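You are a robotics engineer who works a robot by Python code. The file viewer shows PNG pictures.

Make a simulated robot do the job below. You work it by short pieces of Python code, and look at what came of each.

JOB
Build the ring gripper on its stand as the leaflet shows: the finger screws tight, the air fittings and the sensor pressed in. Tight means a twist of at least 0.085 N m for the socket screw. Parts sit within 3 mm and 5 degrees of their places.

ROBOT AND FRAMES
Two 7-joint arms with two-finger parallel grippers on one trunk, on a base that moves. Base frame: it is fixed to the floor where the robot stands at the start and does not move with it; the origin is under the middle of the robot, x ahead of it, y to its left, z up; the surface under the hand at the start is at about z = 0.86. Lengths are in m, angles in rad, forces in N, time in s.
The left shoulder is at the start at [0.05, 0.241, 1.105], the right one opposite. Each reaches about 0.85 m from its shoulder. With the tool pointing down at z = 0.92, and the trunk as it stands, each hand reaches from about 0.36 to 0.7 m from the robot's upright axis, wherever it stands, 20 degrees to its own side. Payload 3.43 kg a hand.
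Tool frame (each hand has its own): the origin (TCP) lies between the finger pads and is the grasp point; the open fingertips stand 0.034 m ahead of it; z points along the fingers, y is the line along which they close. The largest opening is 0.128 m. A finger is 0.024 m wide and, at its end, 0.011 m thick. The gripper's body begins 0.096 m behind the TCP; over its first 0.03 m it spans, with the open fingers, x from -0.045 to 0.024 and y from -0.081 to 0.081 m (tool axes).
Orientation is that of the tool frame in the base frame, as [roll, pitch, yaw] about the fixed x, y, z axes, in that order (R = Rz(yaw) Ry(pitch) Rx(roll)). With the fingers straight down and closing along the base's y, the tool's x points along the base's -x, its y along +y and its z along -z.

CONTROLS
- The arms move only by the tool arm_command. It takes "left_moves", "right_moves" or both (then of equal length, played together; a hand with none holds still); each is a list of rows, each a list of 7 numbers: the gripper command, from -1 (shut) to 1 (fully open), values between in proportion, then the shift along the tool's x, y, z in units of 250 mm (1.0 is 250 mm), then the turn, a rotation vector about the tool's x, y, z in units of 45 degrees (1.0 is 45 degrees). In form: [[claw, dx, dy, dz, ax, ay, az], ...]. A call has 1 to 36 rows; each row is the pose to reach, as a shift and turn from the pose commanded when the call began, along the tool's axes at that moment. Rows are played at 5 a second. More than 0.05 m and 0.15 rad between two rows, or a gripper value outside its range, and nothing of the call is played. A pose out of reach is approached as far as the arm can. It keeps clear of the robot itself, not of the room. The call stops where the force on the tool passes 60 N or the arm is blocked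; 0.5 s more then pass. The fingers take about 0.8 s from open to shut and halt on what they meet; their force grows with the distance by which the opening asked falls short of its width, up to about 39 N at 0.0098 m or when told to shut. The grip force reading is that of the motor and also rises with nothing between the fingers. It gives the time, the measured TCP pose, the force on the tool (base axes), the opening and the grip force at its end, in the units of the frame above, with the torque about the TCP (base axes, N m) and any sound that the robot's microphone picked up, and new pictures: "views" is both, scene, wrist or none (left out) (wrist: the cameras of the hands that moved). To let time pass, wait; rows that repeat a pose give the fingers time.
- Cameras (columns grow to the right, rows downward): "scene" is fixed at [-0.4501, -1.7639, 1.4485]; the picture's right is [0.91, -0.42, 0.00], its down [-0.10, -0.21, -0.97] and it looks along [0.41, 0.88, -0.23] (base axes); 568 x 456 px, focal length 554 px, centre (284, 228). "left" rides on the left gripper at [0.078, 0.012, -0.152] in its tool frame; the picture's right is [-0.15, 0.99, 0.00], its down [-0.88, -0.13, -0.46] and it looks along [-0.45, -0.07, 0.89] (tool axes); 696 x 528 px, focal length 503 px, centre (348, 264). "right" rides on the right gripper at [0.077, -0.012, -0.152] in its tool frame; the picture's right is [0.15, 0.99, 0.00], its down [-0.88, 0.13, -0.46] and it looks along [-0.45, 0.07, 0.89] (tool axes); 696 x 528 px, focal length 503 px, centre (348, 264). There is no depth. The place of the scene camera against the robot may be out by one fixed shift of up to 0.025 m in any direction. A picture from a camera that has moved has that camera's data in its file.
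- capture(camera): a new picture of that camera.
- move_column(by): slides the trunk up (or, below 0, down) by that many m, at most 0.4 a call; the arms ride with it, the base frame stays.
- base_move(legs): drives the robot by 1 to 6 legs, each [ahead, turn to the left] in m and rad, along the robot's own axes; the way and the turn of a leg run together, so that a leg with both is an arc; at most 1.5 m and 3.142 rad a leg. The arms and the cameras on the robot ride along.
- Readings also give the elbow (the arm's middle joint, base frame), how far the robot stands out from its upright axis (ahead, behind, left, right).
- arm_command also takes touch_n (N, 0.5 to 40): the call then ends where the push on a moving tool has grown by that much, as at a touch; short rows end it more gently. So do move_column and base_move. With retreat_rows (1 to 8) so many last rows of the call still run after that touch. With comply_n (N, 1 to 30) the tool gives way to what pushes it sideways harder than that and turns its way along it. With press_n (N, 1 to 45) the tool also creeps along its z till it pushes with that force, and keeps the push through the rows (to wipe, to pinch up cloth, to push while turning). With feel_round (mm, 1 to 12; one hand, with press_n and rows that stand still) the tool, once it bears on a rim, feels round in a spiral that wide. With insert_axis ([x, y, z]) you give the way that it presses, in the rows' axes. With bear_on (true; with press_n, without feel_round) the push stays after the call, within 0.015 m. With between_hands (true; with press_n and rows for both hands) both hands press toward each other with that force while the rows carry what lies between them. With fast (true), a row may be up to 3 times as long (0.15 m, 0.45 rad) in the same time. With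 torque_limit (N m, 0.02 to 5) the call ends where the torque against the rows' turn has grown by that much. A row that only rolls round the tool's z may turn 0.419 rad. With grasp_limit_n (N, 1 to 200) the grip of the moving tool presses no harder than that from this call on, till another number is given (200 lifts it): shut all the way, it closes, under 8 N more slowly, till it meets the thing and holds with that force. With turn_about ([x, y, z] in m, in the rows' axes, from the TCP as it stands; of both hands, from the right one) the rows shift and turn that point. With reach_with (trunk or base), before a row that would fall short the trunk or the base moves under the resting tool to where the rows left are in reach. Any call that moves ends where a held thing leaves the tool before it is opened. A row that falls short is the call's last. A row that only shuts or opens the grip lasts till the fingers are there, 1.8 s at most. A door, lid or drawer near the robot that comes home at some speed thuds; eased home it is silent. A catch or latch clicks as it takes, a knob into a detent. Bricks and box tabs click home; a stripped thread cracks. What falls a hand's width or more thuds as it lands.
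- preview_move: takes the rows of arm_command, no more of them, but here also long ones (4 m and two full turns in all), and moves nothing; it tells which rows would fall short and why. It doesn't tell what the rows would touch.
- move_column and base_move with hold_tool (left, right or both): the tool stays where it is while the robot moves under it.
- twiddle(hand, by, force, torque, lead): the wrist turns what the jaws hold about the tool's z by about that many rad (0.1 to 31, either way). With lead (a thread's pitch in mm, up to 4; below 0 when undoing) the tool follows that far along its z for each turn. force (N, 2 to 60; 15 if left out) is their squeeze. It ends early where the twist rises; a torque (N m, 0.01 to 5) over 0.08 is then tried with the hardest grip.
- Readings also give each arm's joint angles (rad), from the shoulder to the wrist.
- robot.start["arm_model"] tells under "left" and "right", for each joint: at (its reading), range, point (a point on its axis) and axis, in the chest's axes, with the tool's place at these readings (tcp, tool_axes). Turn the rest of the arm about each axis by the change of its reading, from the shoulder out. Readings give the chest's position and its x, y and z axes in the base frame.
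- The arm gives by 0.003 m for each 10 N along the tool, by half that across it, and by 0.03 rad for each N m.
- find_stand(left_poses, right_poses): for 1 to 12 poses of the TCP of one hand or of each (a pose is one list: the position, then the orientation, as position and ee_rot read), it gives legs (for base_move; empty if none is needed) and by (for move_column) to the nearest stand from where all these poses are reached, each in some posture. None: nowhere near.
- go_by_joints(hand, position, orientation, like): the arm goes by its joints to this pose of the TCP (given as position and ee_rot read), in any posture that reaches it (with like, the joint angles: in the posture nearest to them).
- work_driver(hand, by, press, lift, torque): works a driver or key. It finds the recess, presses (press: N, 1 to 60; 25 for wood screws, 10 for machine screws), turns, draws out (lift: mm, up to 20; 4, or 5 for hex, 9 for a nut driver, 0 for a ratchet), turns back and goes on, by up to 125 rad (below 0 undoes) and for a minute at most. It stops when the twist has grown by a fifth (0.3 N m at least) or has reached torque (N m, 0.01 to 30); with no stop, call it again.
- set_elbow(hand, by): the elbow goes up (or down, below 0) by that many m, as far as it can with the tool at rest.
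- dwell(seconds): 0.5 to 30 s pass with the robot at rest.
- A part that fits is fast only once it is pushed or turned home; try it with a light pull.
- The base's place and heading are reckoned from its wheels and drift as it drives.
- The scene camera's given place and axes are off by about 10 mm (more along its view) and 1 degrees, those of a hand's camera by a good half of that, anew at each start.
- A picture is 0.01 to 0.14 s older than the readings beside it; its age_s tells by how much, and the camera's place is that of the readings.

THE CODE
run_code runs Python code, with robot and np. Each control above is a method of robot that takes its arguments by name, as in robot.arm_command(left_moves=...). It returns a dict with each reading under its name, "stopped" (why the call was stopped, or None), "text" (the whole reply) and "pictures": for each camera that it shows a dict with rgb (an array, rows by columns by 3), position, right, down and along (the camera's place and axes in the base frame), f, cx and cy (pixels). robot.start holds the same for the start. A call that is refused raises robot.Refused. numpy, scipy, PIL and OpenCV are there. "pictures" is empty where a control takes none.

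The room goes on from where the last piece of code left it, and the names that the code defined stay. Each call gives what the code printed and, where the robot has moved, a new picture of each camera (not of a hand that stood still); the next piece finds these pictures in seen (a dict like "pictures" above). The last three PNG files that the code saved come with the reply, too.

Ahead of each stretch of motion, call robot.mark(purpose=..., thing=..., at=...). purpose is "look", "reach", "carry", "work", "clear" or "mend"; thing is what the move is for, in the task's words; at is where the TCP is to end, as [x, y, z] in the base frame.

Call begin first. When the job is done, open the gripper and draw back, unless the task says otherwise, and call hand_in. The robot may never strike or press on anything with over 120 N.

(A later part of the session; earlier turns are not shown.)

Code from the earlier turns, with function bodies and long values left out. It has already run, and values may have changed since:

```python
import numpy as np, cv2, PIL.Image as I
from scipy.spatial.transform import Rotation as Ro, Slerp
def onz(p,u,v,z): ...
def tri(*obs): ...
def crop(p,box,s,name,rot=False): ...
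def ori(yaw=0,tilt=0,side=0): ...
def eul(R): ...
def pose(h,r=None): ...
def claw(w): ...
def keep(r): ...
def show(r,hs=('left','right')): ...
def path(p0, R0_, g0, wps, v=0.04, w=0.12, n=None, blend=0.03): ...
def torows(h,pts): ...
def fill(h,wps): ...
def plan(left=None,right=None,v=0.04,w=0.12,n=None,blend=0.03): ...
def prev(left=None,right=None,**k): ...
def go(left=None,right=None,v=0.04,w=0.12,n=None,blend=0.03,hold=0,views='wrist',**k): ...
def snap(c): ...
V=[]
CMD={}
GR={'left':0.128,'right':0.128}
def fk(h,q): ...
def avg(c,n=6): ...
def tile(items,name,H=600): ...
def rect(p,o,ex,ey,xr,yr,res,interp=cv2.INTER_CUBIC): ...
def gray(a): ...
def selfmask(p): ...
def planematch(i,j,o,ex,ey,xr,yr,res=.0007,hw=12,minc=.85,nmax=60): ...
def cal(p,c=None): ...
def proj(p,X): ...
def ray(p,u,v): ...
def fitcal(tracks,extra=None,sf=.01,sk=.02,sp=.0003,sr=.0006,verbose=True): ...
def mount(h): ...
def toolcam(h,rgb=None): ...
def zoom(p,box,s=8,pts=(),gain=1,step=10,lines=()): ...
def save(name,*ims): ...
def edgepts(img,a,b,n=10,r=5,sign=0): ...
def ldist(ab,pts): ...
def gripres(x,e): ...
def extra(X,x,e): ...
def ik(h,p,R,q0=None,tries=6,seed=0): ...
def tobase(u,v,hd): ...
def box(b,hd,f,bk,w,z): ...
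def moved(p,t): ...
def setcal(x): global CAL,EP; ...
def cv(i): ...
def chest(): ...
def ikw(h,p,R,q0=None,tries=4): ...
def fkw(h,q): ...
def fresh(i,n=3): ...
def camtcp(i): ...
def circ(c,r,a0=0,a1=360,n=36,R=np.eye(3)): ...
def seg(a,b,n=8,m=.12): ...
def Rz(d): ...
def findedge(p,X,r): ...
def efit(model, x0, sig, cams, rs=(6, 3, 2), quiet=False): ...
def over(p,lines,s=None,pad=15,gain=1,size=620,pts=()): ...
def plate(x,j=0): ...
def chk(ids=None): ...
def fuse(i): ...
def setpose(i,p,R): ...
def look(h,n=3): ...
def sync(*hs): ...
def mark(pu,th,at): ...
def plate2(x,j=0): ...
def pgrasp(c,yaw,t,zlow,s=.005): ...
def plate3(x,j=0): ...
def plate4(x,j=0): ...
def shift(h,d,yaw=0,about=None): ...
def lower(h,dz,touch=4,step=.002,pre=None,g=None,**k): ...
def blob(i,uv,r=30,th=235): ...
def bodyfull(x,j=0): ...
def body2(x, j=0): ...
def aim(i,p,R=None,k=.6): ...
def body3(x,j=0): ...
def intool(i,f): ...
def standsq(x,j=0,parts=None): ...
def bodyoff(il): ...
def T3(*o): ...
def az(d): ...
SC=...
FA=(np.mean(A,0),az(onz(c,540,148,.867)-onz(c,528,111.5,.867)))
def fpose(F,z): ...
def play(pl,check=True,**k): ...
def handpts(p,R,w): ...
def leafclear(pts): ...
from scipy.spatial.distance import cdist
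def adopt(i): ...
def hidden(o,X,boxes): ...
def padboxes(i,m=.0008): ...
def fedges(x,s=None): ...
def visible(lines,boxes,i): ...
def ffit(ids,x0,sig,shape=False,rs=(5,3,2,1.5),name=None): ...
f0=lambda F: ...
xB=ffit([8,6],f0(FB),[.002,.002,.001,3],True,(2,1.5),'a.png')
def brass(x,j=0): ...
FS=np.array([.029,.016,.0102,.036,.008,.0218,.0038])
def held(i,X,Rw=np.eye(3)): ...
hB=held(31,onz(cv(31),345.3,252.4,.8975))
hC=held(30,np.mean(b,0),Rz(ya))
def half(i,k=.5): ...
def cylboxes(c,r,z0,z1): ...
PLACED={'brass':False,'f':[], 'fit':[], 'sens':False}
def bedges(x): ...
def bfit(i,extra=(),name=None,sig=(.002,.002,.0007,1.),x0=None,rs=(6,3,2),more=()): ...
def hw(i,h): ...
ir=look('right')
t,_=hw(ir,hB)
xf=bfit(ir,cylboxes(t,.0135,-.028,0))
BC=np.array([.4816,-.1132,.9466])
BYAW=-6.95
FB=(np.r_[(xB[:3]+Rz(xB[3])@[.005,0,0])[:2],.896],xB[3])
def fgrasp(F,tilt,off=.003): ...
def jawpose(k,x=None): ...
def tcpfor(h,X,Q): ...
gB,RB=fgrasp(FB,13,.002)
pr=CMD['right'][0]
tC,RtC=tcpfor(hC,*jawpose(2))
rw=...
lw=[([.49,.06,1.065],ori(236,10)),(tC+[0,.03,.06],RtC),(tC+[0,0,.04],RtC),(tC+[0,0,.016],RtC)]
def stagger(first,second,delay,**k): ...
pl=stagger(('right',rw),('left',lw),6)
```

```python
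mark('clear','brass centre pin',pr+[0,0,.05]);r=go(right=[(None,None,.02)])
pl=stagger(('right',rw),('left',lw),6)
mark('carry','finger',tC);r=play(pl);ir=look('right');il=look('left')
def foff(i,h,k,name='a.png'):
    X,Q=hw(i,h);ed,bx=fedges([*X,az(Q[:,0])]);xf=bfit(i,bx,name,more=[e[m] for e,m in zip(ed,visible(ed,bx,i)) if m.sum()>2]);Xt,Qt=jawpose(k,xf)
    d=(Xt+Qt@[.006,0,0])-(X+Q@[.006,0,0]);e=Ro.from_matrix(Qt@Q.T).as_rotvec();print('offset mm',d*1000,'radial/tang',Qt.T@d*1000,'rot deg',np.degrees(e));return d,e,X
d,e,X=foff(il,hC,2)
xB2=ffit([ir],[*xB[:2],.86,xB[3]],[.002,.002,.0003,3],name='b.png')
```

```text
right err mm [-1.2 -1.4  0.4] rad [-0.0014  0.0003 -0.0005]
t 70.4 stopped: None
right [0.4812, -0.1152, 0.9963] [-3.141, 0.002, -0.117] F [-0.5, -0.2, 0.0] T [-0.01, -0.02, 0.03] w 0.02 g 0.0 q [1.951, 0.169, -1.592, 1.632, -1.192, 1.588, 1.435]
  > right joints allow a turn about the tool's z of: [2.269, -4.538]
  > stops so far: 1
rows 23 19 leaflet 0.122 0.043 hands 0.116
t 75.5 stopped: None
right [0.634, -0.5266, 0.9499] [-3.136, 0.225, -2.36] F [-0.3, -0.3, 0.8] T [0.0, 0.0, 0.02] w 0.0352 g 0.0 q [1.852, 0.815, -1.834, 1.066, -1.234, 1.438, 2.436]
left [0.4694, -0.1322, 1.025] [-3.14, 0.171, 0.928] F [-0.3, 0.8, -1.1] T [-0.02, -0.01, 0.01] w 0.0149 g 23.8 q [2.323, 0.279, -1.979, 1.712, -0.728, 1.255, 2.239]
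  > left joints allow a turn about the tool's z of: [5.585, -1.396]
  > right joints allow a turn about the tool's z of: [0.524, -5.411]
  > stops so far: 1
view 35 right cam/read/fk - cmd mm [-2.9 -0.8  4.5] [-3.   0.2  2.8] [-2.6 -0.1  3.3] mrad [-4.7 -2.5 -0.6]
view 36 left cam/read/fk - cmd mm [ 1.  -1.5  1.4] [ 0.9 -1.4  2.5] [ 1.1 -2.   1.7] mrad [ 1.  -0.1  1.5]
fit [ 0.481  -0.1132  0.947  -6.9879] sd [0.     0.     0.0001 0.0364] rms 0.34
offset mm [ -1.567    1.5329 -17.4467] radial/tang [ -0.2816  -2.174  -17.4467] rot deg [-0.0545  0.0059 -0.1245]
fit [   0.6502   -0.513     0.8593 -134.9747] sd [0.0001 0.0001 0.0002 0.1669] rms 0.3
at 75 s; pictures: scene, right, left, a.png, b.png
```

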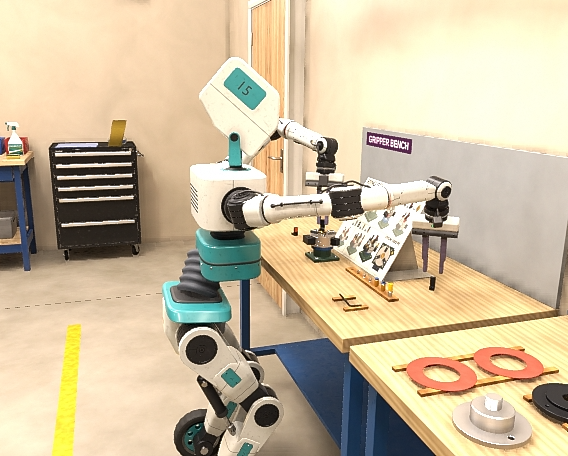

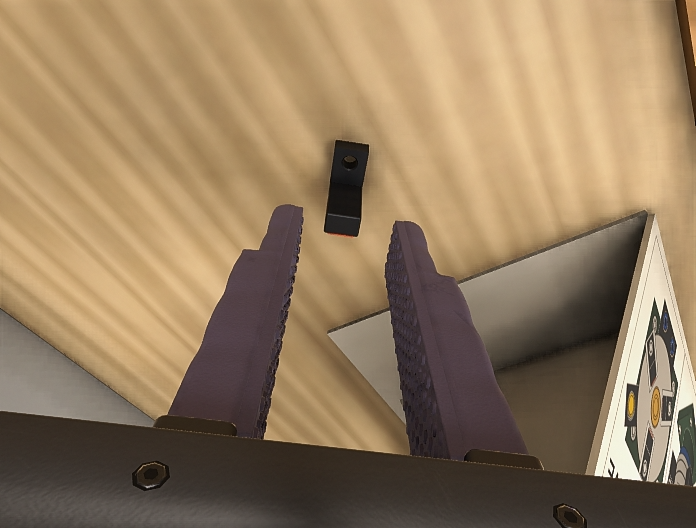

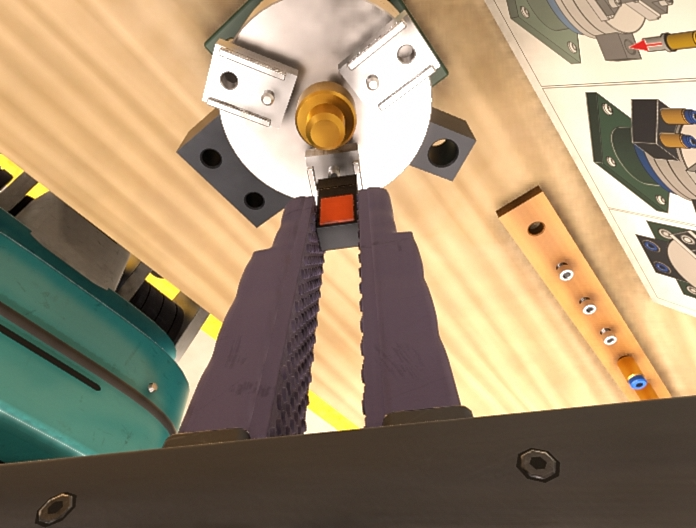

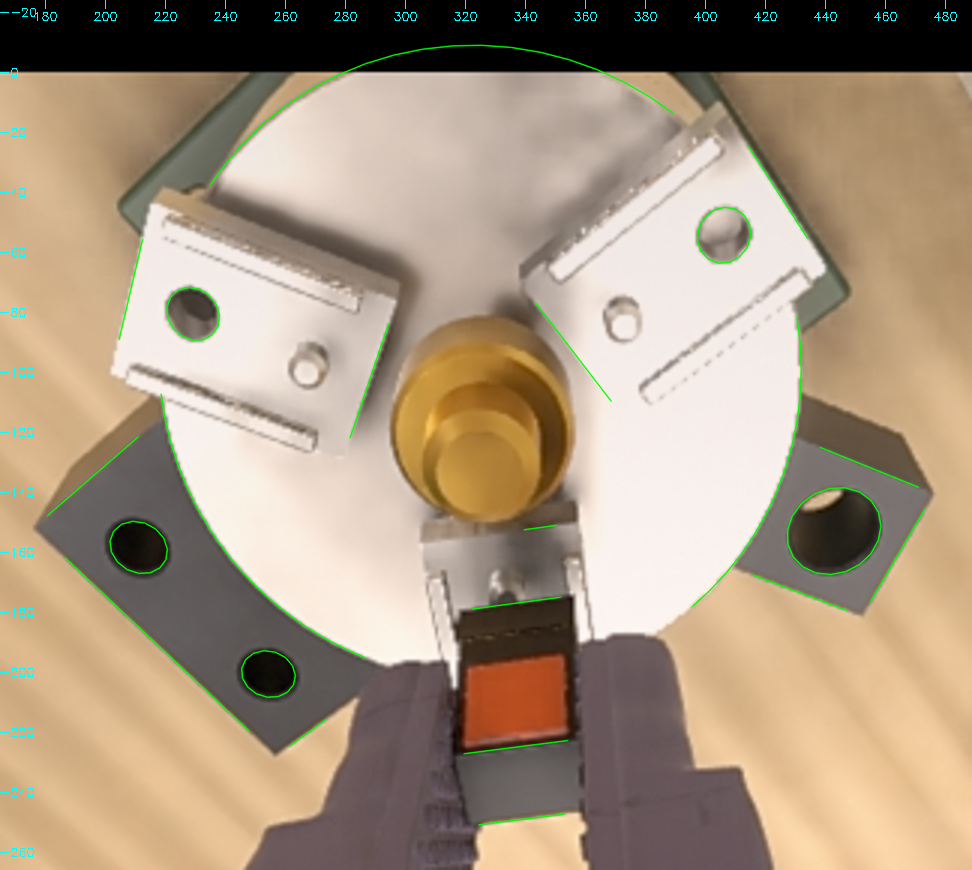

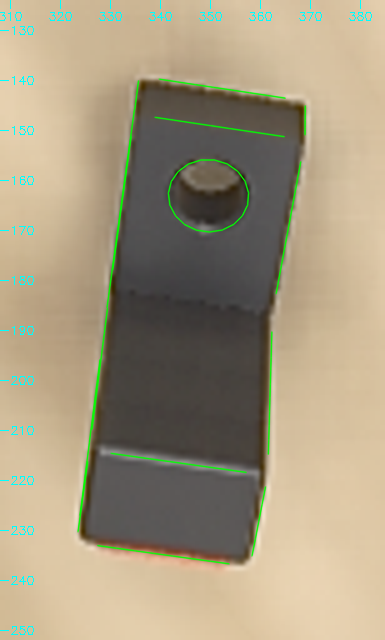

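```python
FS[5]=.022
def lower(h,dz,touch=4,step=.002,pre=None,g=None,**k):
    p,R=CMD[h];g=GR[h] if g is None else g;pts=[]
    if pre is not None: p,R=pre;pts=[(p,R,g)]
    n=int(np.ceil(abs(dz)/step));pts+=[(p-[0,0,dz*(i+1)/n],R,g) for i in range(n)]
    r=keep(robot.arm_command(**{h+'_moves':torows(h,pts)},touch_n=touch,**k));GR[h]=g
    if r['stopped']: sync(h);CMD[h]=(np.r_[p[:2],CMD[h][0][2]],R)
    else: CMD[h]=pts[-1][:2]
    print('went mm',np.round((pose(h)[0]-p)*1000,1));show(r,[h]);return r
def show(r,hs=('left','right')):
    print('t',r.get('time_s'))
    for h in hs:
        if h+'_position' in r: print(h,r[h+'_position'],r[h+'_ee_rot'],'F',r[h+'_ft_force'],'T',r[h+'_ft_torque'],'w',r[h+'_gripper_width'],'g',r[h+'_gripper_force'],'q',r[h+'_joint angles'])
    for l in r['text'].split('\n'):
        if not l.startswith(('left_','right_','time_s','trunk t','robot x','stands','chest','stops so')) and 'joints allow' not in l: print('  >',l)
FB=(np.r_[(xB2[:3]+Rz(xB2[3])@[.0055,0,0])[:2],.896],xB2[3]);gB,RB=fgrasp(FB,13,.002);p,R=aim(35,gB,RB);p=p*.75+gB*.25
mark('carry','finger',tC)
r=go(left=[shift('left',np.r_[d[:2]*.7,-.0102])],right=[(p+[0,0,.022],R,.034),(p,R,.028)],v=.015,blend=.005);il=look('left');ir=look('right');d,e,X=foff(il,hC,2)
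```

```text
left err mm [ 0.1 -1.4  0.9] rad [-0.0003 -0.0004  0.0018]
right resynced; off by [-4.0995 -0.9917  2.9078] [-0.006  -0.0033 -0.0024]
t 77.0
left [0.4675, -0.1312, 1.0132] [-3.14, 0.171, 0.928] F [0.3, 0.6, -1.0] T [-0.04, 0.05, -0.02] w 0.0149 g 24.1 q [2.311, 0.281, -1.991, 1.738, -0.744, 1.223, 2.248]
right [0.6375, -0.5245, 0.9124] [-3.138, 0.226, -2.357] F [0.2, -0.9, 0.0] T [0.03, 0.0, 0.01] w 0.0291 g 0.2 q [1.782, 0.815, -1.84, 1.075, -1.248, 1.363, 2.436]
view 37 left cam/read/fk - cmd mm [ 1.  -2.9  0.9] [ 0.1 -1.4  0.9] [ 0.5 -2.6  0.3] mrad [-0.1 -0.1  1.3]
view 38 right cam/read/fk - cmd mm [ 0.7  0.9 -1.3] [-0.4  0.4  0.2] [ 0.4 -0.4 -0.2] mrad [-0.3  0.8  0.1]
fit [ 0.481  -0.1138  0.9471 -7.0145] sd [0.     0.     0.0001 0.0364] rms 0.35
offset mm [ 0.0883  0.8329 -5.9359] radial/tang [-0.7183 -0.4309 -5.9359] rot deg [ 0.0031  0.0075 -0.1371]
at 77 s; pictures: scene, right, left, a.png
```

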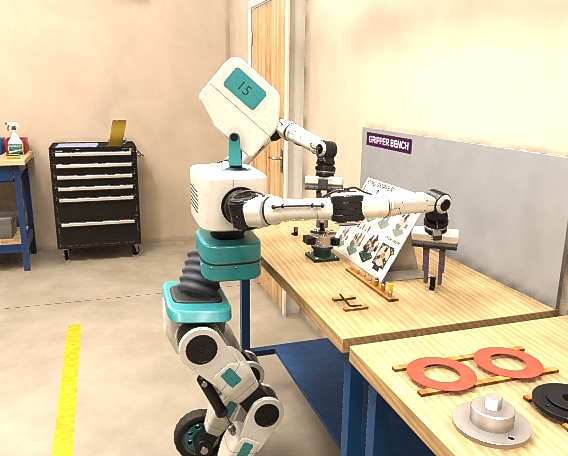

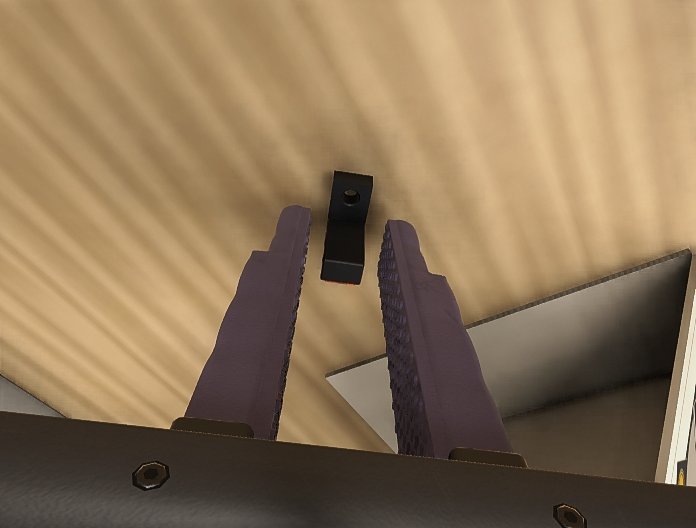

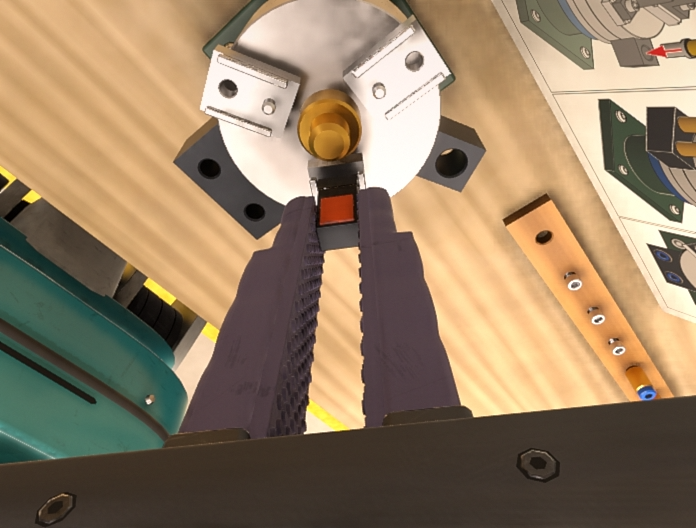

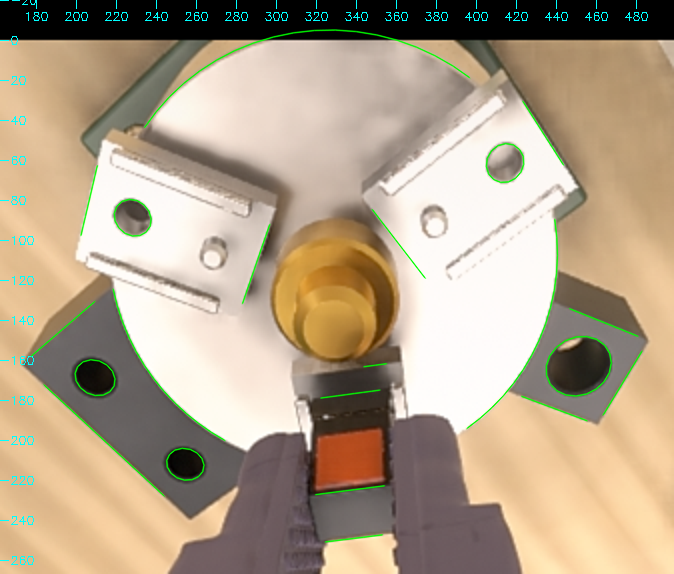

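```python
r=lower('left',.010,5,step=.0015,pre=shift('left',np.r_[d[:2]*.7,0]));il=look('left');d,e,X=foff(il,hC,2)
```

```text
went mm [ 0.8 -2.4 -3.1]
t 78.9
left [0.4683, -0.1316, 1.0092] [-3.14, 0.171, 0.928] F [-0.2, -0.5, 0.4] T [0.0, 0.03, 0.01] w 0.0149 g 23.8 q [2.306, 0.283, -1.997, 1.745, -0.752, 1.213, 2.25]
  > stopped in row 7 (left hand): the force on the tool changed by as much as was asked; the commanded pose now lies on the row's line, as far along as the tool got
view 39 left cam/read/fk - cmd mm [ 0.  -1.8 -0.8] [ 0.8 -2.4  0.5] [ 1.4 -2.2 -0.5] mrad [-0.1 -0.7  1.7]
fit [ 0.4811 -0.1137  0.9474 -6.9943] sd [0.     0.     0.0001 0.0365] rms 0.38
offset mm [-0.1437  0.1532 -1.121 ] radial/tang [-0.0359 -0.2069 -1.121 ] rot deg [ 0.0076  0.0418 -0.1404]
at 79 s; pictures: scene, left, a.png
```

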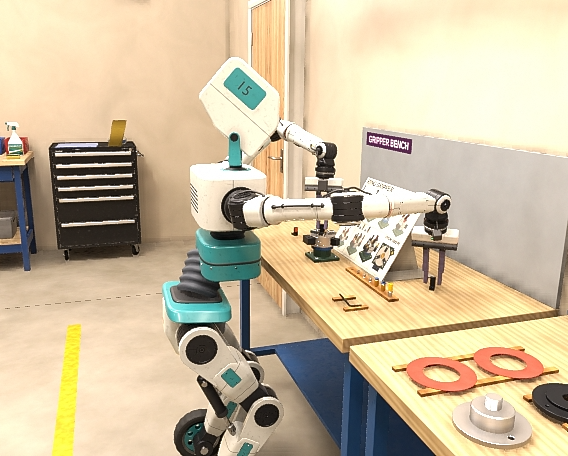

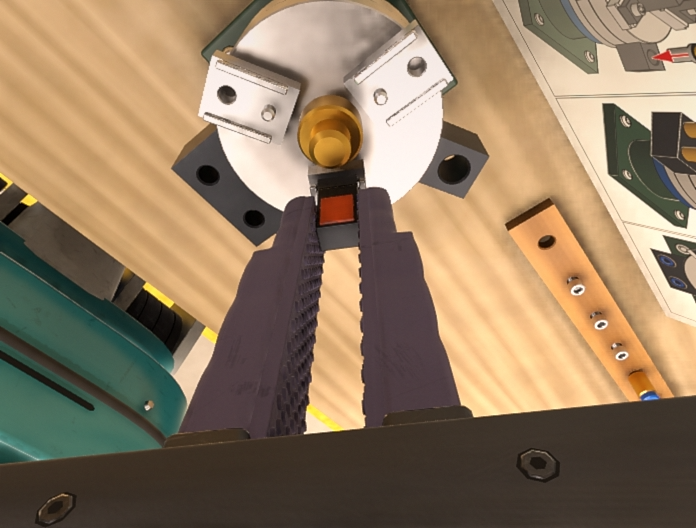

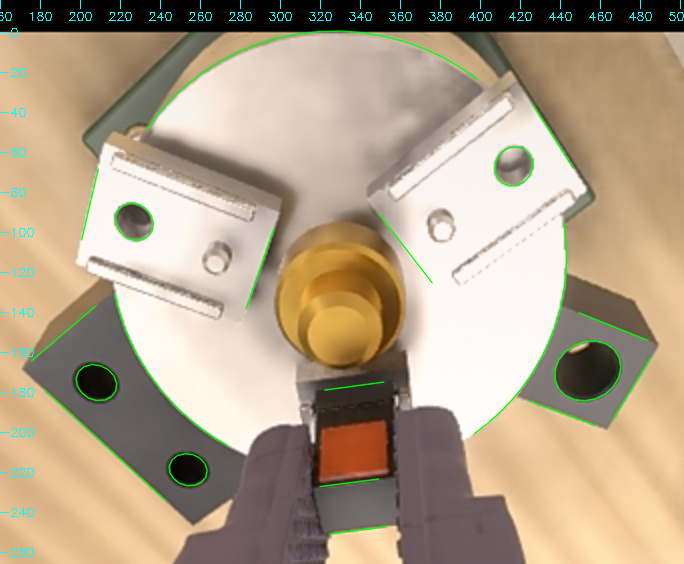

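```python
mark('clear','finger',CMD['left'][0]+[0,0,.05])
r=go(left=[(None,None,.024)],right=[(None,None,0.)]);ir=look('right');PLACED['f']=[2];half(39,.7)
xB3=ffit([ir],[*xB2[:2],.86,xB2[3]],[.002,.002,.0003,2],name='b.png');ya=az(V[ir]['pose'][1][:,1])+90;print(ya)
hB2=held(ir,xB3[:3],Rz(ya));print(hB2[0])
tB,RtB=tcpfor(hB2,*jawpose(0));pr=CMD['right'][0];pL=CMD['left'][0];gA,RA=fgrasp(FA,0)
lw=[(pL+[0,.004,.05],None,.024),([.49,.04,1.05],ori(255,4),.032),(gA+[-.005,-.02,.09],RA,.036),(gA+[0,0,.035],RA,.036)]
rw=[(pr+[-.008,-.012,.05],None),([.55,-.53,1.03],ori(-300,12)),([.46,-.33,1.06],ori(-240,10)),(tB+[-.02,-.05,.055],ori(-195,12)),(tB+[0,0,.04],RtB),(tB+[0,0,.016],RtB)]
a=plan(left=lw)['left'];b=plan(right=rw)['right'];pl={'left':a+[a[-1]]*(len(b)-len(a)),'right':b}
def report(pl): 
    o=[leafclear(pl[h]) for h in pl]+([min(cdist(handpts(*a),handpts(*b)).min() for a,b in zip(pl['left'],pl['right']))] if len(pl)>1 else []);print(len(pl[list(pl)[0]]),'rows; clear',np.round(o,3));return min(o)
if report(pl)>.02:
    mark('carry','finger',tB);r=play(pl);ir=look('right');il=look('left');d,e,X=foff(ir,hB2,0)
    xA=ffit([il],f0(FA),[.002,.002,.0003,3],name='c.png')
```

```text
left err mm [ 1.9 -2.6 -0.5] rad [-0.0003 -0.0004  0.0018]
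right err mm [-0.3  0.5  0.4] rad [ 0.0001 -0.0002  0.0013]
t 80.3
left [0.4694, -0.1318, 1.0082] [-3.14, 0.171, 0.928] F [0.4, 0.0, 0.2] T [0.02, 0.01, -0.03] w 0.0245 g 0.1 q [2.304, 0.281, -1.997, 1.742, -0.752, 1.215, 2.248]
right [0.6376, -0.5244, 0.9126] [-3.137, 0.226, -2.357] F [0.1, -0.1, 0.1] T [-0.02, -0.01, 0.01] w 0.0154 g 25.2 q [1.782, 0.815, -1.84, 1.075, -1.248, 1.363, 2.436]
view 40 right cam/read/fk - cmd mm [ 0.8  0.9 -1.2] [-0.3  0.5  0.4] [ 0.4 -0.4 -0.2] mrad [-0.5  0.4 -0. ]
fit [   0.6497   -0.5132    0.8592 -134.5698] sd [0.0002 0.0002 0.0002 0.3806] rms 0.24
224.81865365677004
[-0.0041  0.0001  0.055 ]
23 rows; clear [0.122 0.038 0.197]
t 85.3
left [0.5332, 0.2076, 0.9475] [-3.141, 0.006, 1.637] F [-0.4, 0.6, 1.0] T [0.0, 0.03, 0.0] w 0.0362 g 0.0 q [2.304, 1.223, -2.171, 1.984, -1.316, 1.566, 2.471]
right [0.5155, -0.1186, 1.024] [-3.138, 0.222, -0.125] F [0.5, -0.4, -0.9] T [0.02, 0.03, 0.01] w 0.0153 g 25.4 q [1.899, 0.07, -1.557, 1.23, -1.059, 1.792, 1.203]
view 41 right cam/read/fk - cmd mm [ 2.3 -1.   1. ] [-0.1 -1.2  0.7] [-0.3 -1.   0.9] mrad [-0.  -1.8 -4.7]
view 42 left cam/read/fk - cmd mm [ 1.5  0.1 -1. ] [ 1.7 -1.5 -0.5] [ 1.9 -1.  -0.7] mrad [-5.   0.2  0. ]
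fit [ 0.4817 -0.1133  0.9467 -6.9139] sd [0.0001 0.     0.0002 0.0739] rms 0.36
offset mm [ -0.5945   0.9288 -16.7399] radial/tang [ -0.702    0.8504 -16.7399] rot deg [0.0021 0.1052 0.3056]
fit [ 0.5319  0.2005  0.8587 93.4839] sd [0.0001 0.0001 0.0003 0.1948] rms 0.39
at 85 s; pictures: scene, right, left, b.png, a.png, c.png
```

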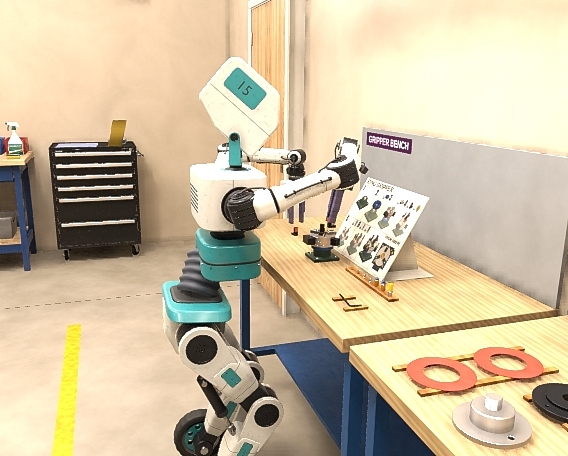

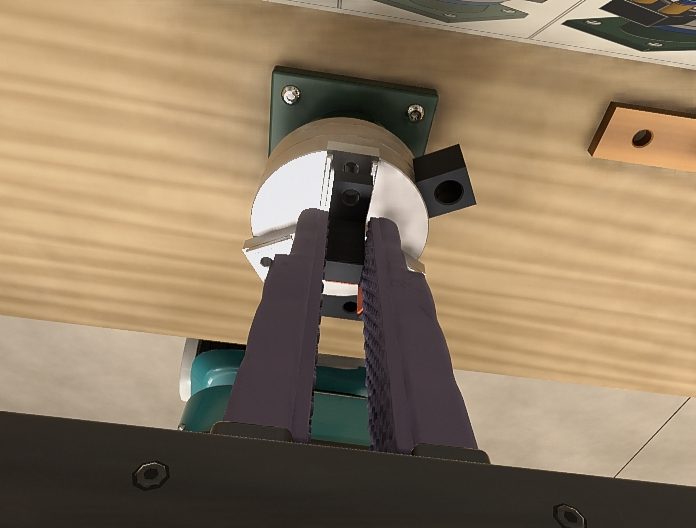

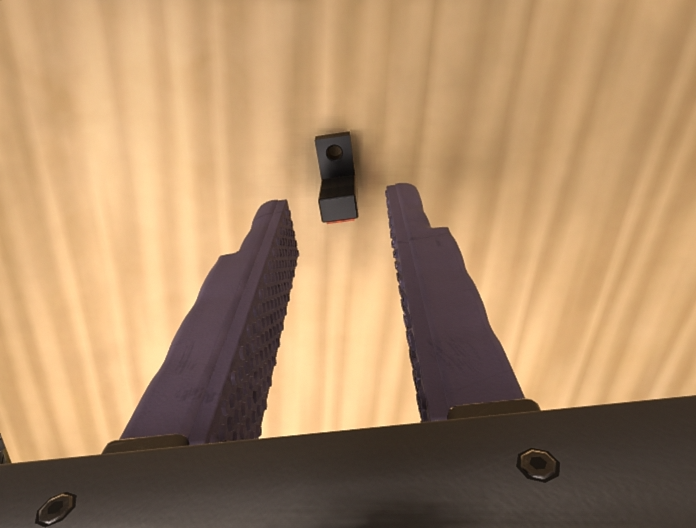

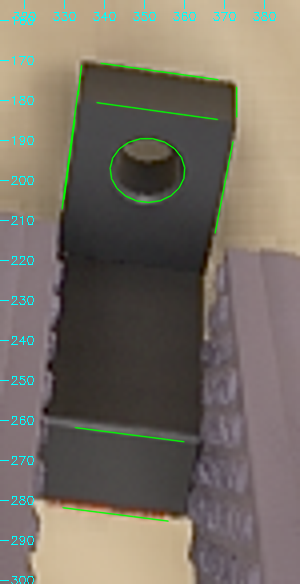

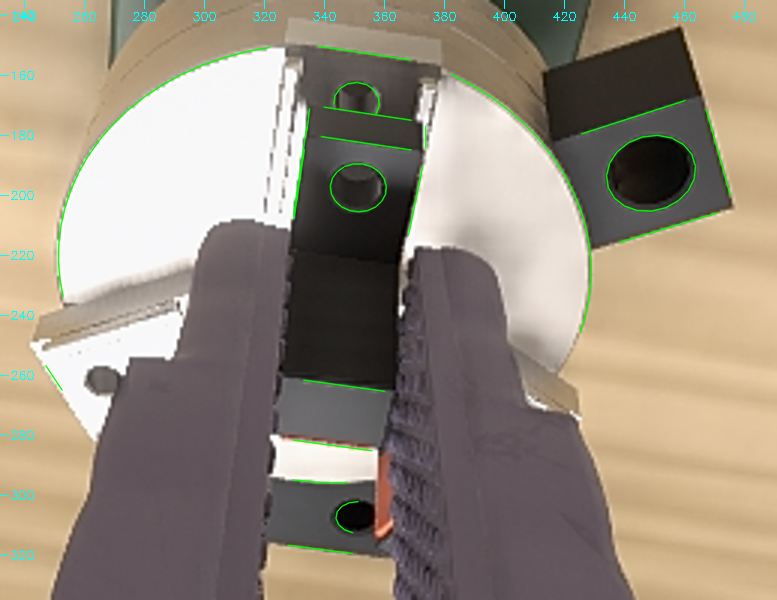

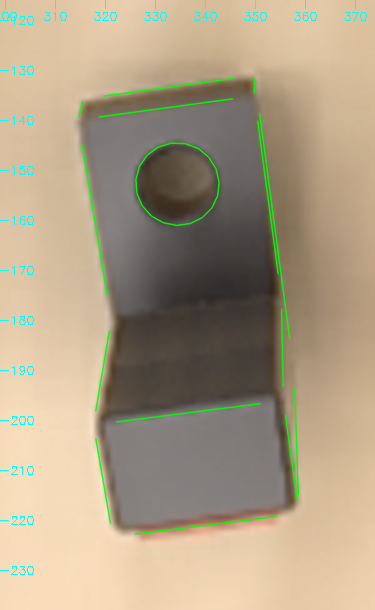

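```python
FS[3]=.0355
FA=(np.r_[(xA[:3]+Rz(xA[3])@[.0055,0,0])[:2],.896],xA[3]);gA,RA=fgrasp(FA,0);p,R=aim(42,gA,RA);p=p*.75+gA*.25
r=go(right=[shift('right',np.r_[d[:2]*.7,-.0095],np.degrees(e[2])*.7,X)],left=[(p+[0,0,.022],R,.034),(p,R,.028)],v=.015,blend=.005);ir=look('right');d,e,X=foff(ir,hB2,0)
if np.linalg.norm(d[:2])<.0013:
    r=lower('right',.011,5,step=.0015,pre=shift('right',np.r_[d[:2]*.7,0]));ir=look('right');d,e,X=foff(ir,hB2,0)
```

```text
left err mm [ 0.4  0.1 -1.1] rad [-0.0029 -0.0015  0.0004]
right err mm [-1.5  0.8 -0.5] rad [-0.0011 -0.001   0.0008]
t 86.6
left [0.5305, 0.2097, 0.9125] [3.14, 0.0, 1.632] F [0.2, 0.1, 0.1] T [0.01, 0.02, 0.04] w 0.028 g 0.1 q [2.236, 1.239, -2.196, 2.019, -1.384, 1.494, 2.484]
right [0.5136, -0.1159, 1.0133] [-3.138, 0.224, -0.116] F [-0.2, 0.0, 0.0] T [-0.02, 0.0, -0.01] w 0.0153 g 25.4 q [1.883, 0.068, -1.566, 1.246, -1.072, 1.775, 1.201]
view 43 right cam/read/fk - cmd mm [ 0.3  1.6 -0. ] [-1.5  0.8 -0.5] [-0.8  0.5 -0.5] mrad [-1.6 -1.2  1.2]
fit [ 0.4807 -0.1129  0.9463 -6.8163] sd [0.0001 0.     0.0002 0.0803] rms 0.36
offset mm [ 0.0976 -1.1476 -6.4374] radial/tang [ 0.2331 -1.1279 -6.4374] rot deg [ 0.0914  0.0674 -0.1519]
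went mm [-0.   0.5 -2.1]
t 88.2
right [0.5152, -0.117, 1.0117] [-3.138, 0.227, -0.115] F [-1.4, 0.0, -0.4] T [0.02, 0.08, -0.02] w 0.0153 g 25.0 q [1.876, 0.07, -1.569, 1.243, -1.075, 1.773, 1.196]
  > stopped in row 6 (right hand): the force on the tool changed by as much as was asked; the commanded pose now lies on the row's line, as far along as the tool got
view 44 right cam/read/fk - cmd mm [ 1.6  0.1 -0.4] [-0.   0.5  0.8] [ 0.5 -0.  -0.8] mrad [-1.   1.5  1.3]
fit [ 0.481  -0.1133  0.947  -6.7832] sd [0.0001 0.     0.0002 0.0777] rms 0.34
offset mm [-0.892  -0.018  -3.1435] radial/tang [-0.8836 -0.1233 -3.1435] rot deg [ 0.0557 -0.0833 -0.1191]
at 88 s; pictures: scene, right, left, a.png
```

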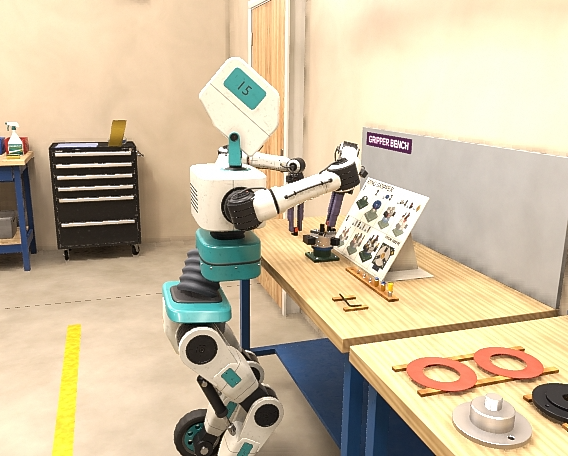

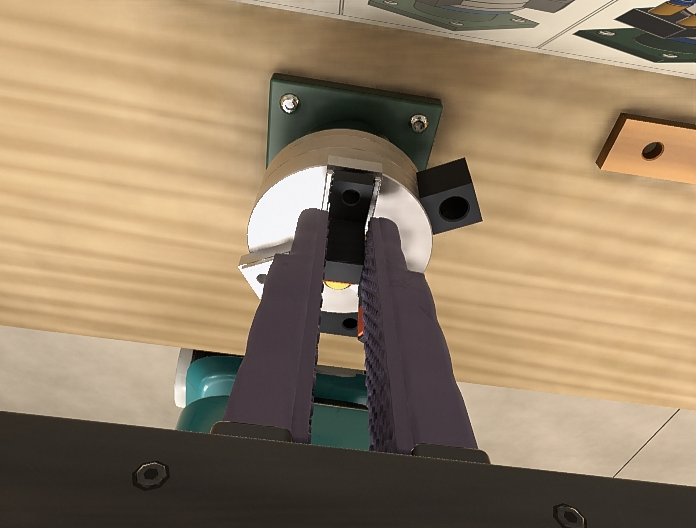

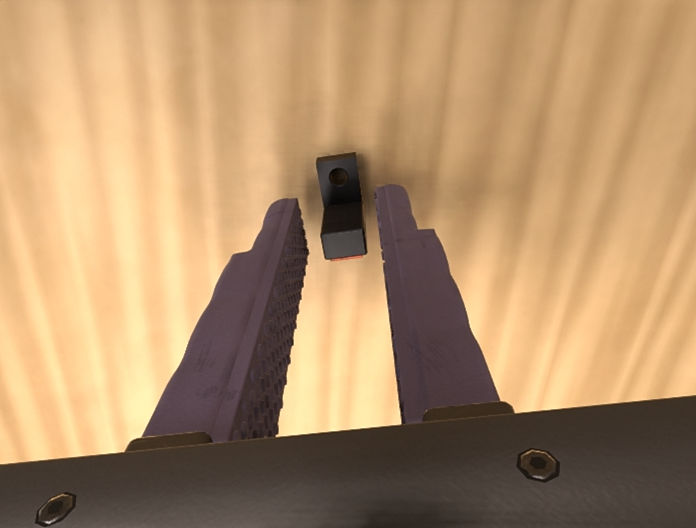

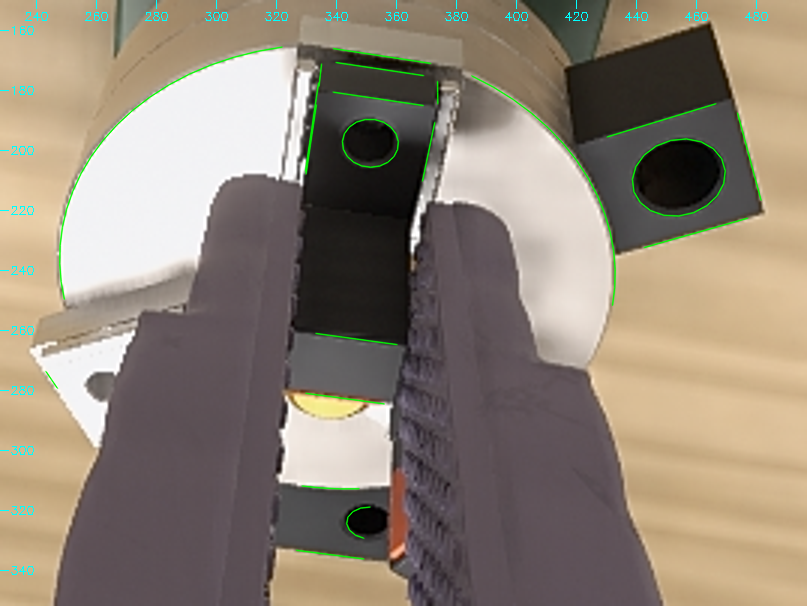

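```python
r=lower('right',.008,6,step=.0012,pre=shift('right',np.r_[d[:2],0]));ir=look('right');d,e,X=foff(ir,hB2,0)
```

```text
went mm [ 1.4 -1.5 -1.9]
t 90.2
right [0.5157, -0.1191, 1.009] [-3.14, 0.223, -0.117] F [0.2, -0.5, 0.4] T [0.0, 0.0, 0.01] w 0.0153 g 24.8 q [1.874, 0.072, -1.571, 1.251, -1.079, 1.766, 1.199]
  > stopped in row 8 (right hand): the force on the tool changed by as much as was asked; the commanded pose now lies on the row's line, as far along as the tool got
view 45 right cam/read/fk - cmd mm [0.8 0.8 0.2] [ 1.4 -1.5  0.5] [ 1.4  0.2 -0.5] mrad [-1.8 -1.7  0.7]
fit [ 0.4809 -0.114   0.9472 -6.8484] sd [0.0001 0.     0.0002 0.0789] rms 0.33
offset mm [-0.7013 -0.3135 -0.569 ] radial/tang [-0.6589 -0.3949 -0.569 ] rot deg [ 0.1024  0.0982 -0.1552]
at 90 s; pictures: scene, a.png
```

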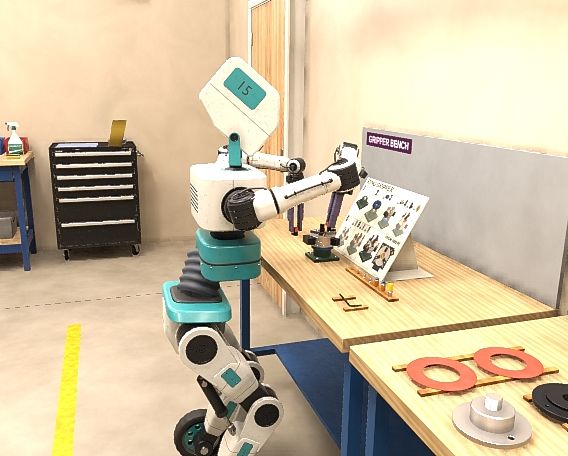

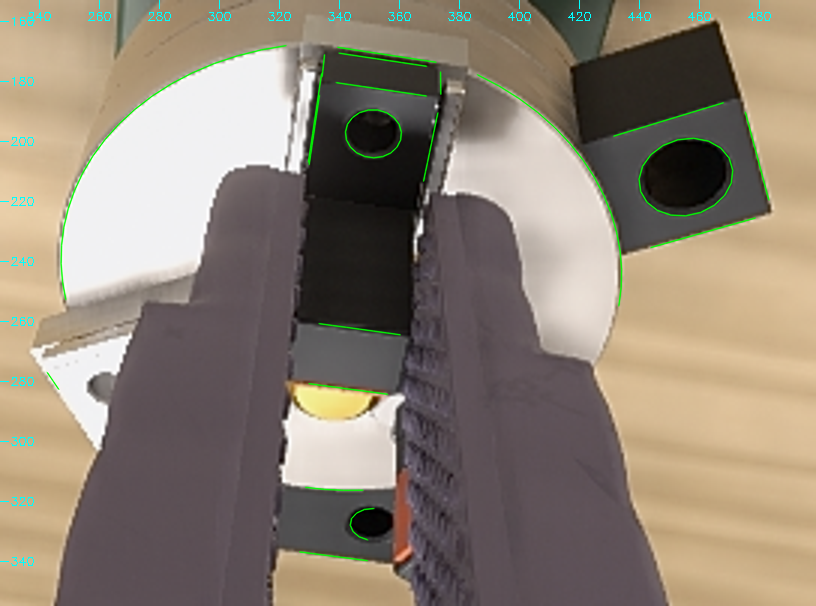

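```python
mark('clear','finger',CMD['right'][0]+[0,0,.05])
r=go(right=[(None,None,.024)],left=[(None,None,0.)]);il=look('left');PLACED['f']=[2,0];half(45,.7);half(il)
xA3=ffit([il],[*xA[:2],.8595,xA[3]],[.002,.002,.0002,2],name='b.png');ya=az(V[il]['pose'][1][:,1])+90;print(ya)
hA=held(il,xA3[:3],Rz(ya));print(hA[0])
tA,RtA=tcpfor(hA,*jawpose(1));pr=CMD['right'][0];pL=CMD['left'][0]
RS=ori(-187);gS=np.r_[SC[0][:2],.9052]-RS@[-.005,0,0]
rw=[(pr+[.004,0,.045],None,.024),([.505,-.26,1.04],ori(-187,4),.024),(gS+[0,0,.07],RS,.024),(gS+[0,0,.018],RS,.024)]
lw=[(pL+[0,0,.06],None),([.49,.08,1.06],ori(285)),(tA+[-.005,.04,.055],RtA),(tA+[0,0,.04],RtA),(tA+[0,0,.016],RtA)]
def both(lw,rw,dl=0,dr=0,vl=.035,vr=.035):
    a=[(*CMD['left'],GR['left'])]*dl+plan(left=lw,v=vl,blend=.025)['left'];b=[(*CMD['right'],GR['right'])]*dr+plan(right=rw,v=vr,blend=.025)['right'];n=max(len(a),len(b))
    return {'left':a+[a[-1]]*(n-len(a)),'right':b+[b[-1]]*(n-len(b))}
pl=both(lw,rw);print(leafclear([(gS,RS,.02)]))
if report(pl)>.02:
    mark('carry','finger',tA);r=play(pl);ir=look('right');il=look('left');d,e,X=foff(il,hA,1)
    save('c.png',over(cv(ir),[circ(SC[0],.005)],pad=20))
```

```text
left err mm [ 0.4  0.  -0.9] rad [-0.0039 -0.0015  0.0004]
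right err mm [-0.6 -0.6 -1.1] rad [-0.0031 -0.0018  0.0002]
t 91.2
left [0.5305, 0.2096, 0.9127] [3.14, 0.001, 1.632] F [-1.1, -0.1, -0.1] T [0.04, 0.01, -0.02] w 0.0151 g 21.6 q [2.236, 1.241, -2.196, 2.019, -1.384, 1.496, 2.484]
right [0.5137, -0.1182, 1.0074] [-3.14, 0.223, -0.117] F [-0.5, -0.4, -0.3] T [0.01, -0.02, -0.02] w 0.0238 g 0.0 q [1.874, 0.077, -1.571, 1.26, -1.077, 1.765, 1.204]
view 46 left cam/read/fk - cmd mm [-0.5 -1.2 -0.5] [ 0.4  0.  -0.9] [ 0.5 -1.  -0.3] mrad [-2.4 -0.2  0.2]
fit [ 0.5306  0.2008  0.859  93.5118] sd [0.0002 0.0001 0.0002 0.3822] rms 0.3
93.49665150184327
[-0.0081 -0.0001  0.054 ]
0.024
14 rows; clear [0.125 0.032 0.117]
t 94.5
left [0.4717, -0.088, 1.0247] [3.141, 0.0, 1.975] F [-0.1, -0.5, -0.6] T [0.0, 0.0, 0.02] w 0.0151 g 21.5 q [2.705, 0.096, -2.377, 1.815, -0.41, 1.094, 3.011]
right [0.4998, -0.331, 0.9225] [3.14, 0.0, -0.124] F [-0.7, -0.1, -0.4] T [-0.03, 0.04, -0.01] w 0.0238 g 0.0 q [1.819, 0.777, -1.71, 1.871, -1.393, 1.553, 1.059]
view 47 right cam/read/fk - cmd mm [-0.   0.8 -0.3] [-2.1  1.7 -0.7] [-1.3  0.8 -0.6] mrad [-0.7  0.  -1.9]
view 48 left cam/read/fk - cmd mm [ 0.2  1.4 -1.8] [0.3 1.2 0.1] [ 0.5  0.4 -1.1] mrad [-2.2 -0.   2.5]
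fit [ 0.4813 -0.1136  0.947  -6.9527] sd [0.     0.0001 0.0002 0.0632] rms 0.42
offset mm [ -0.6157  -1.2497 -14.644 ] radial/tang [ -0.9089   1.0558 -14.644 ] rot deg [ 0.1287  0.0027 -0.1448]
at 94 s; pictures: scene, right, left, b.png, a.png, c.png
```

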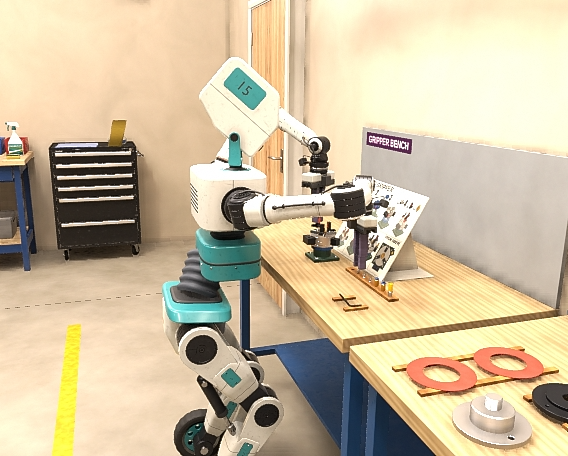

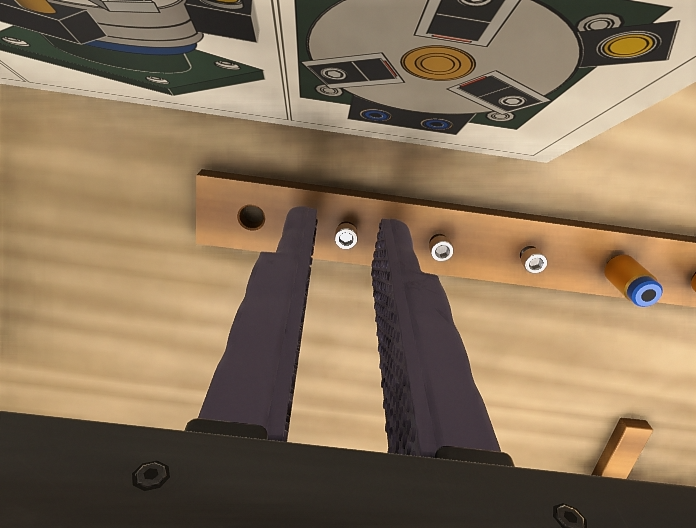

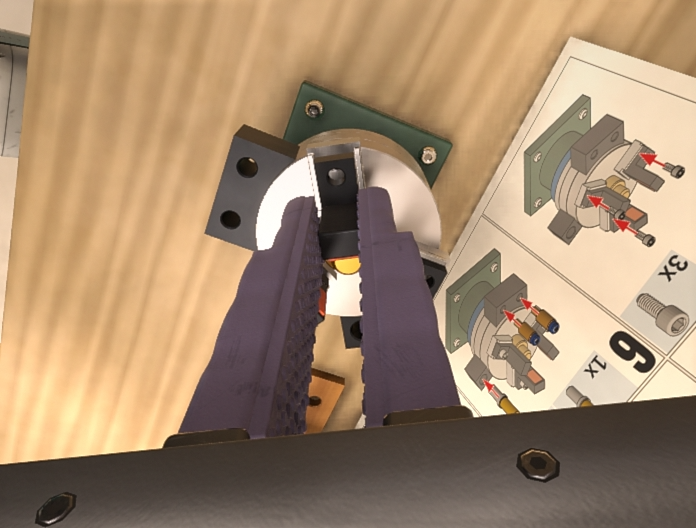

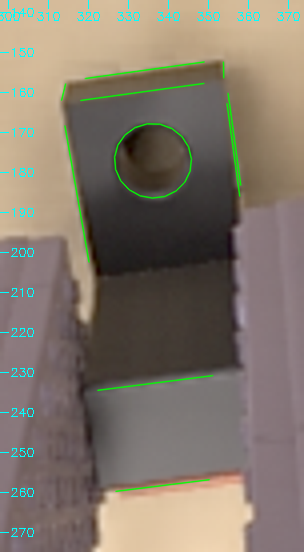

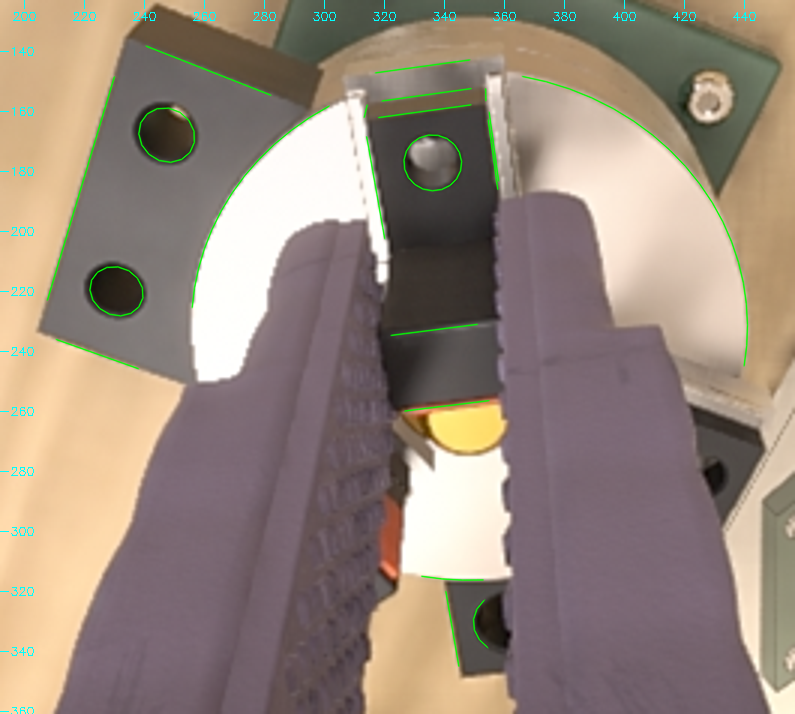

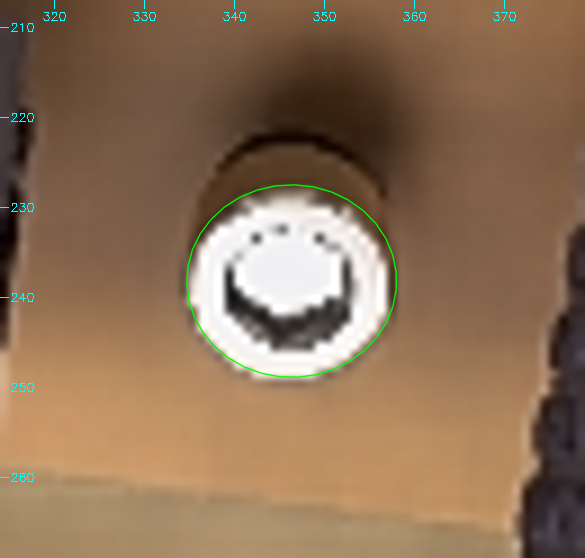

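```python
def topfit(i,X0,r,rs=(4,2,1.5),sr=.0004):
    x=efit(lambda x,j:[circ([x[0],x[1],X0[2]],x[2],n=30)],[X0[0],X0[1],r],[.003,.003,sr],[cv(i)],rs);return np.r_[x[:2],X0[2]]
s0=topfit(47,np.r_[SC[0][:2],.877],.0047);gS=np.r_[s0[:2],.9052]-RS@[-.005,0,0];p,R=aim(47,gS,RS);p=.6*p+.4*gS
r=go(left=[shift('left',np.r_[d[:2]*.7,-.0075])],right=[(p,R,.02)],v=.012);il=look('left');d,e,X=foff(il,hA,1)
if np.linalg.norm(d[:2])<.0013:
    r=lower('left',.012,7,step=.0015,pre=shift('left',np.r_[d[:2]*.7,0]));il=look('left');d,e,X=foff(il,hA,1)
```

```text
fit [ 0.4972 -0.3325  0.004 ] sd [0.0001 0.0001 0.0001] rms 0.41
left err mm [ 0.4  0.4 -1. ] rad [-0.0004 -0.0004  0.0019]
right err mm [-2.1  2.2 -1.7] rad [-0.0018  0.0022 -0.003 ]
t 95.5
left [0.4714, -0.0896, 1.0161] [3.141, 0.0, 1.975] F [-0.4, 0.7, -0.4] T [0.02, -0.01, -0.01] w 0.0151 g 21.5 q [2.697, 0.087, -2.381, 1.826, -0.415, 1.073, 3.016]
right [0.5007, -0.3316, 0.9038] [3.14, 0.002, -0.124] F [0.1, -0.2, 0.2] T [0.01, 0.01, -0.03] w 0.0213 g 0.1 q [1.785, 0.778, -1.726, 1.876, -1.426, 1.524, 1.061]
view 49 left cam/read/fk - cmd mm [ 0.1  0.4 -0.5] [ 0.4  0.4 -1. ] [ 0.3  0.5 -1. ] mrad [-1.  -0.6  1.8]
fit [ 0.4813 -0.1138  0.9463 -6.971 ] sd [0.     0.0001 0.0002 0.0614] rms 0.39
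offset mm [-0.1587 -0.0941 -7.9569] radial/tang [-0.0245  0.1828 -7.9569] rot deg [ 0.055   0.0344 -0.1229]
went mm [-0.8  0.4 -7.6]
t 98.1
left [0.4701, -0.0897, 1.0095] [3.14, 0.002, 1.973] F [0.1, 0.7, 0.7] T [0.01, -0.02, 0.01] w 0.0151 g 21.1 q [2.688, 0.082, -2.386, 1.836, -0.421, 1.052, 3.021]
  > stopped in row 9 (left hand): the force on the tool changed by as much as was asked; the commanded pose now lies on the row's line, as far along as the tool got
view 50 left cam/read/fk - cmd mm [ 0.8  1.3 -0.4] [-0.8  0.4  0.1] [ 0.6  0.3 -0.1] mrad [-0.7 -1.8  1. ]
fit [ 0.4813 -0.1135  0.9467 -7.0095] sd [0.     0.0001 0.0002 0.0583] rms 0.43
offset mm [-0.0173  0.0021 -0.5441] radial/tang [ 0.0086  0.0151 -0.5441] rot deg [ 0.0374  0.1009 -0.1165]
at 98 s; pictures: scene, right, left, a.png
```

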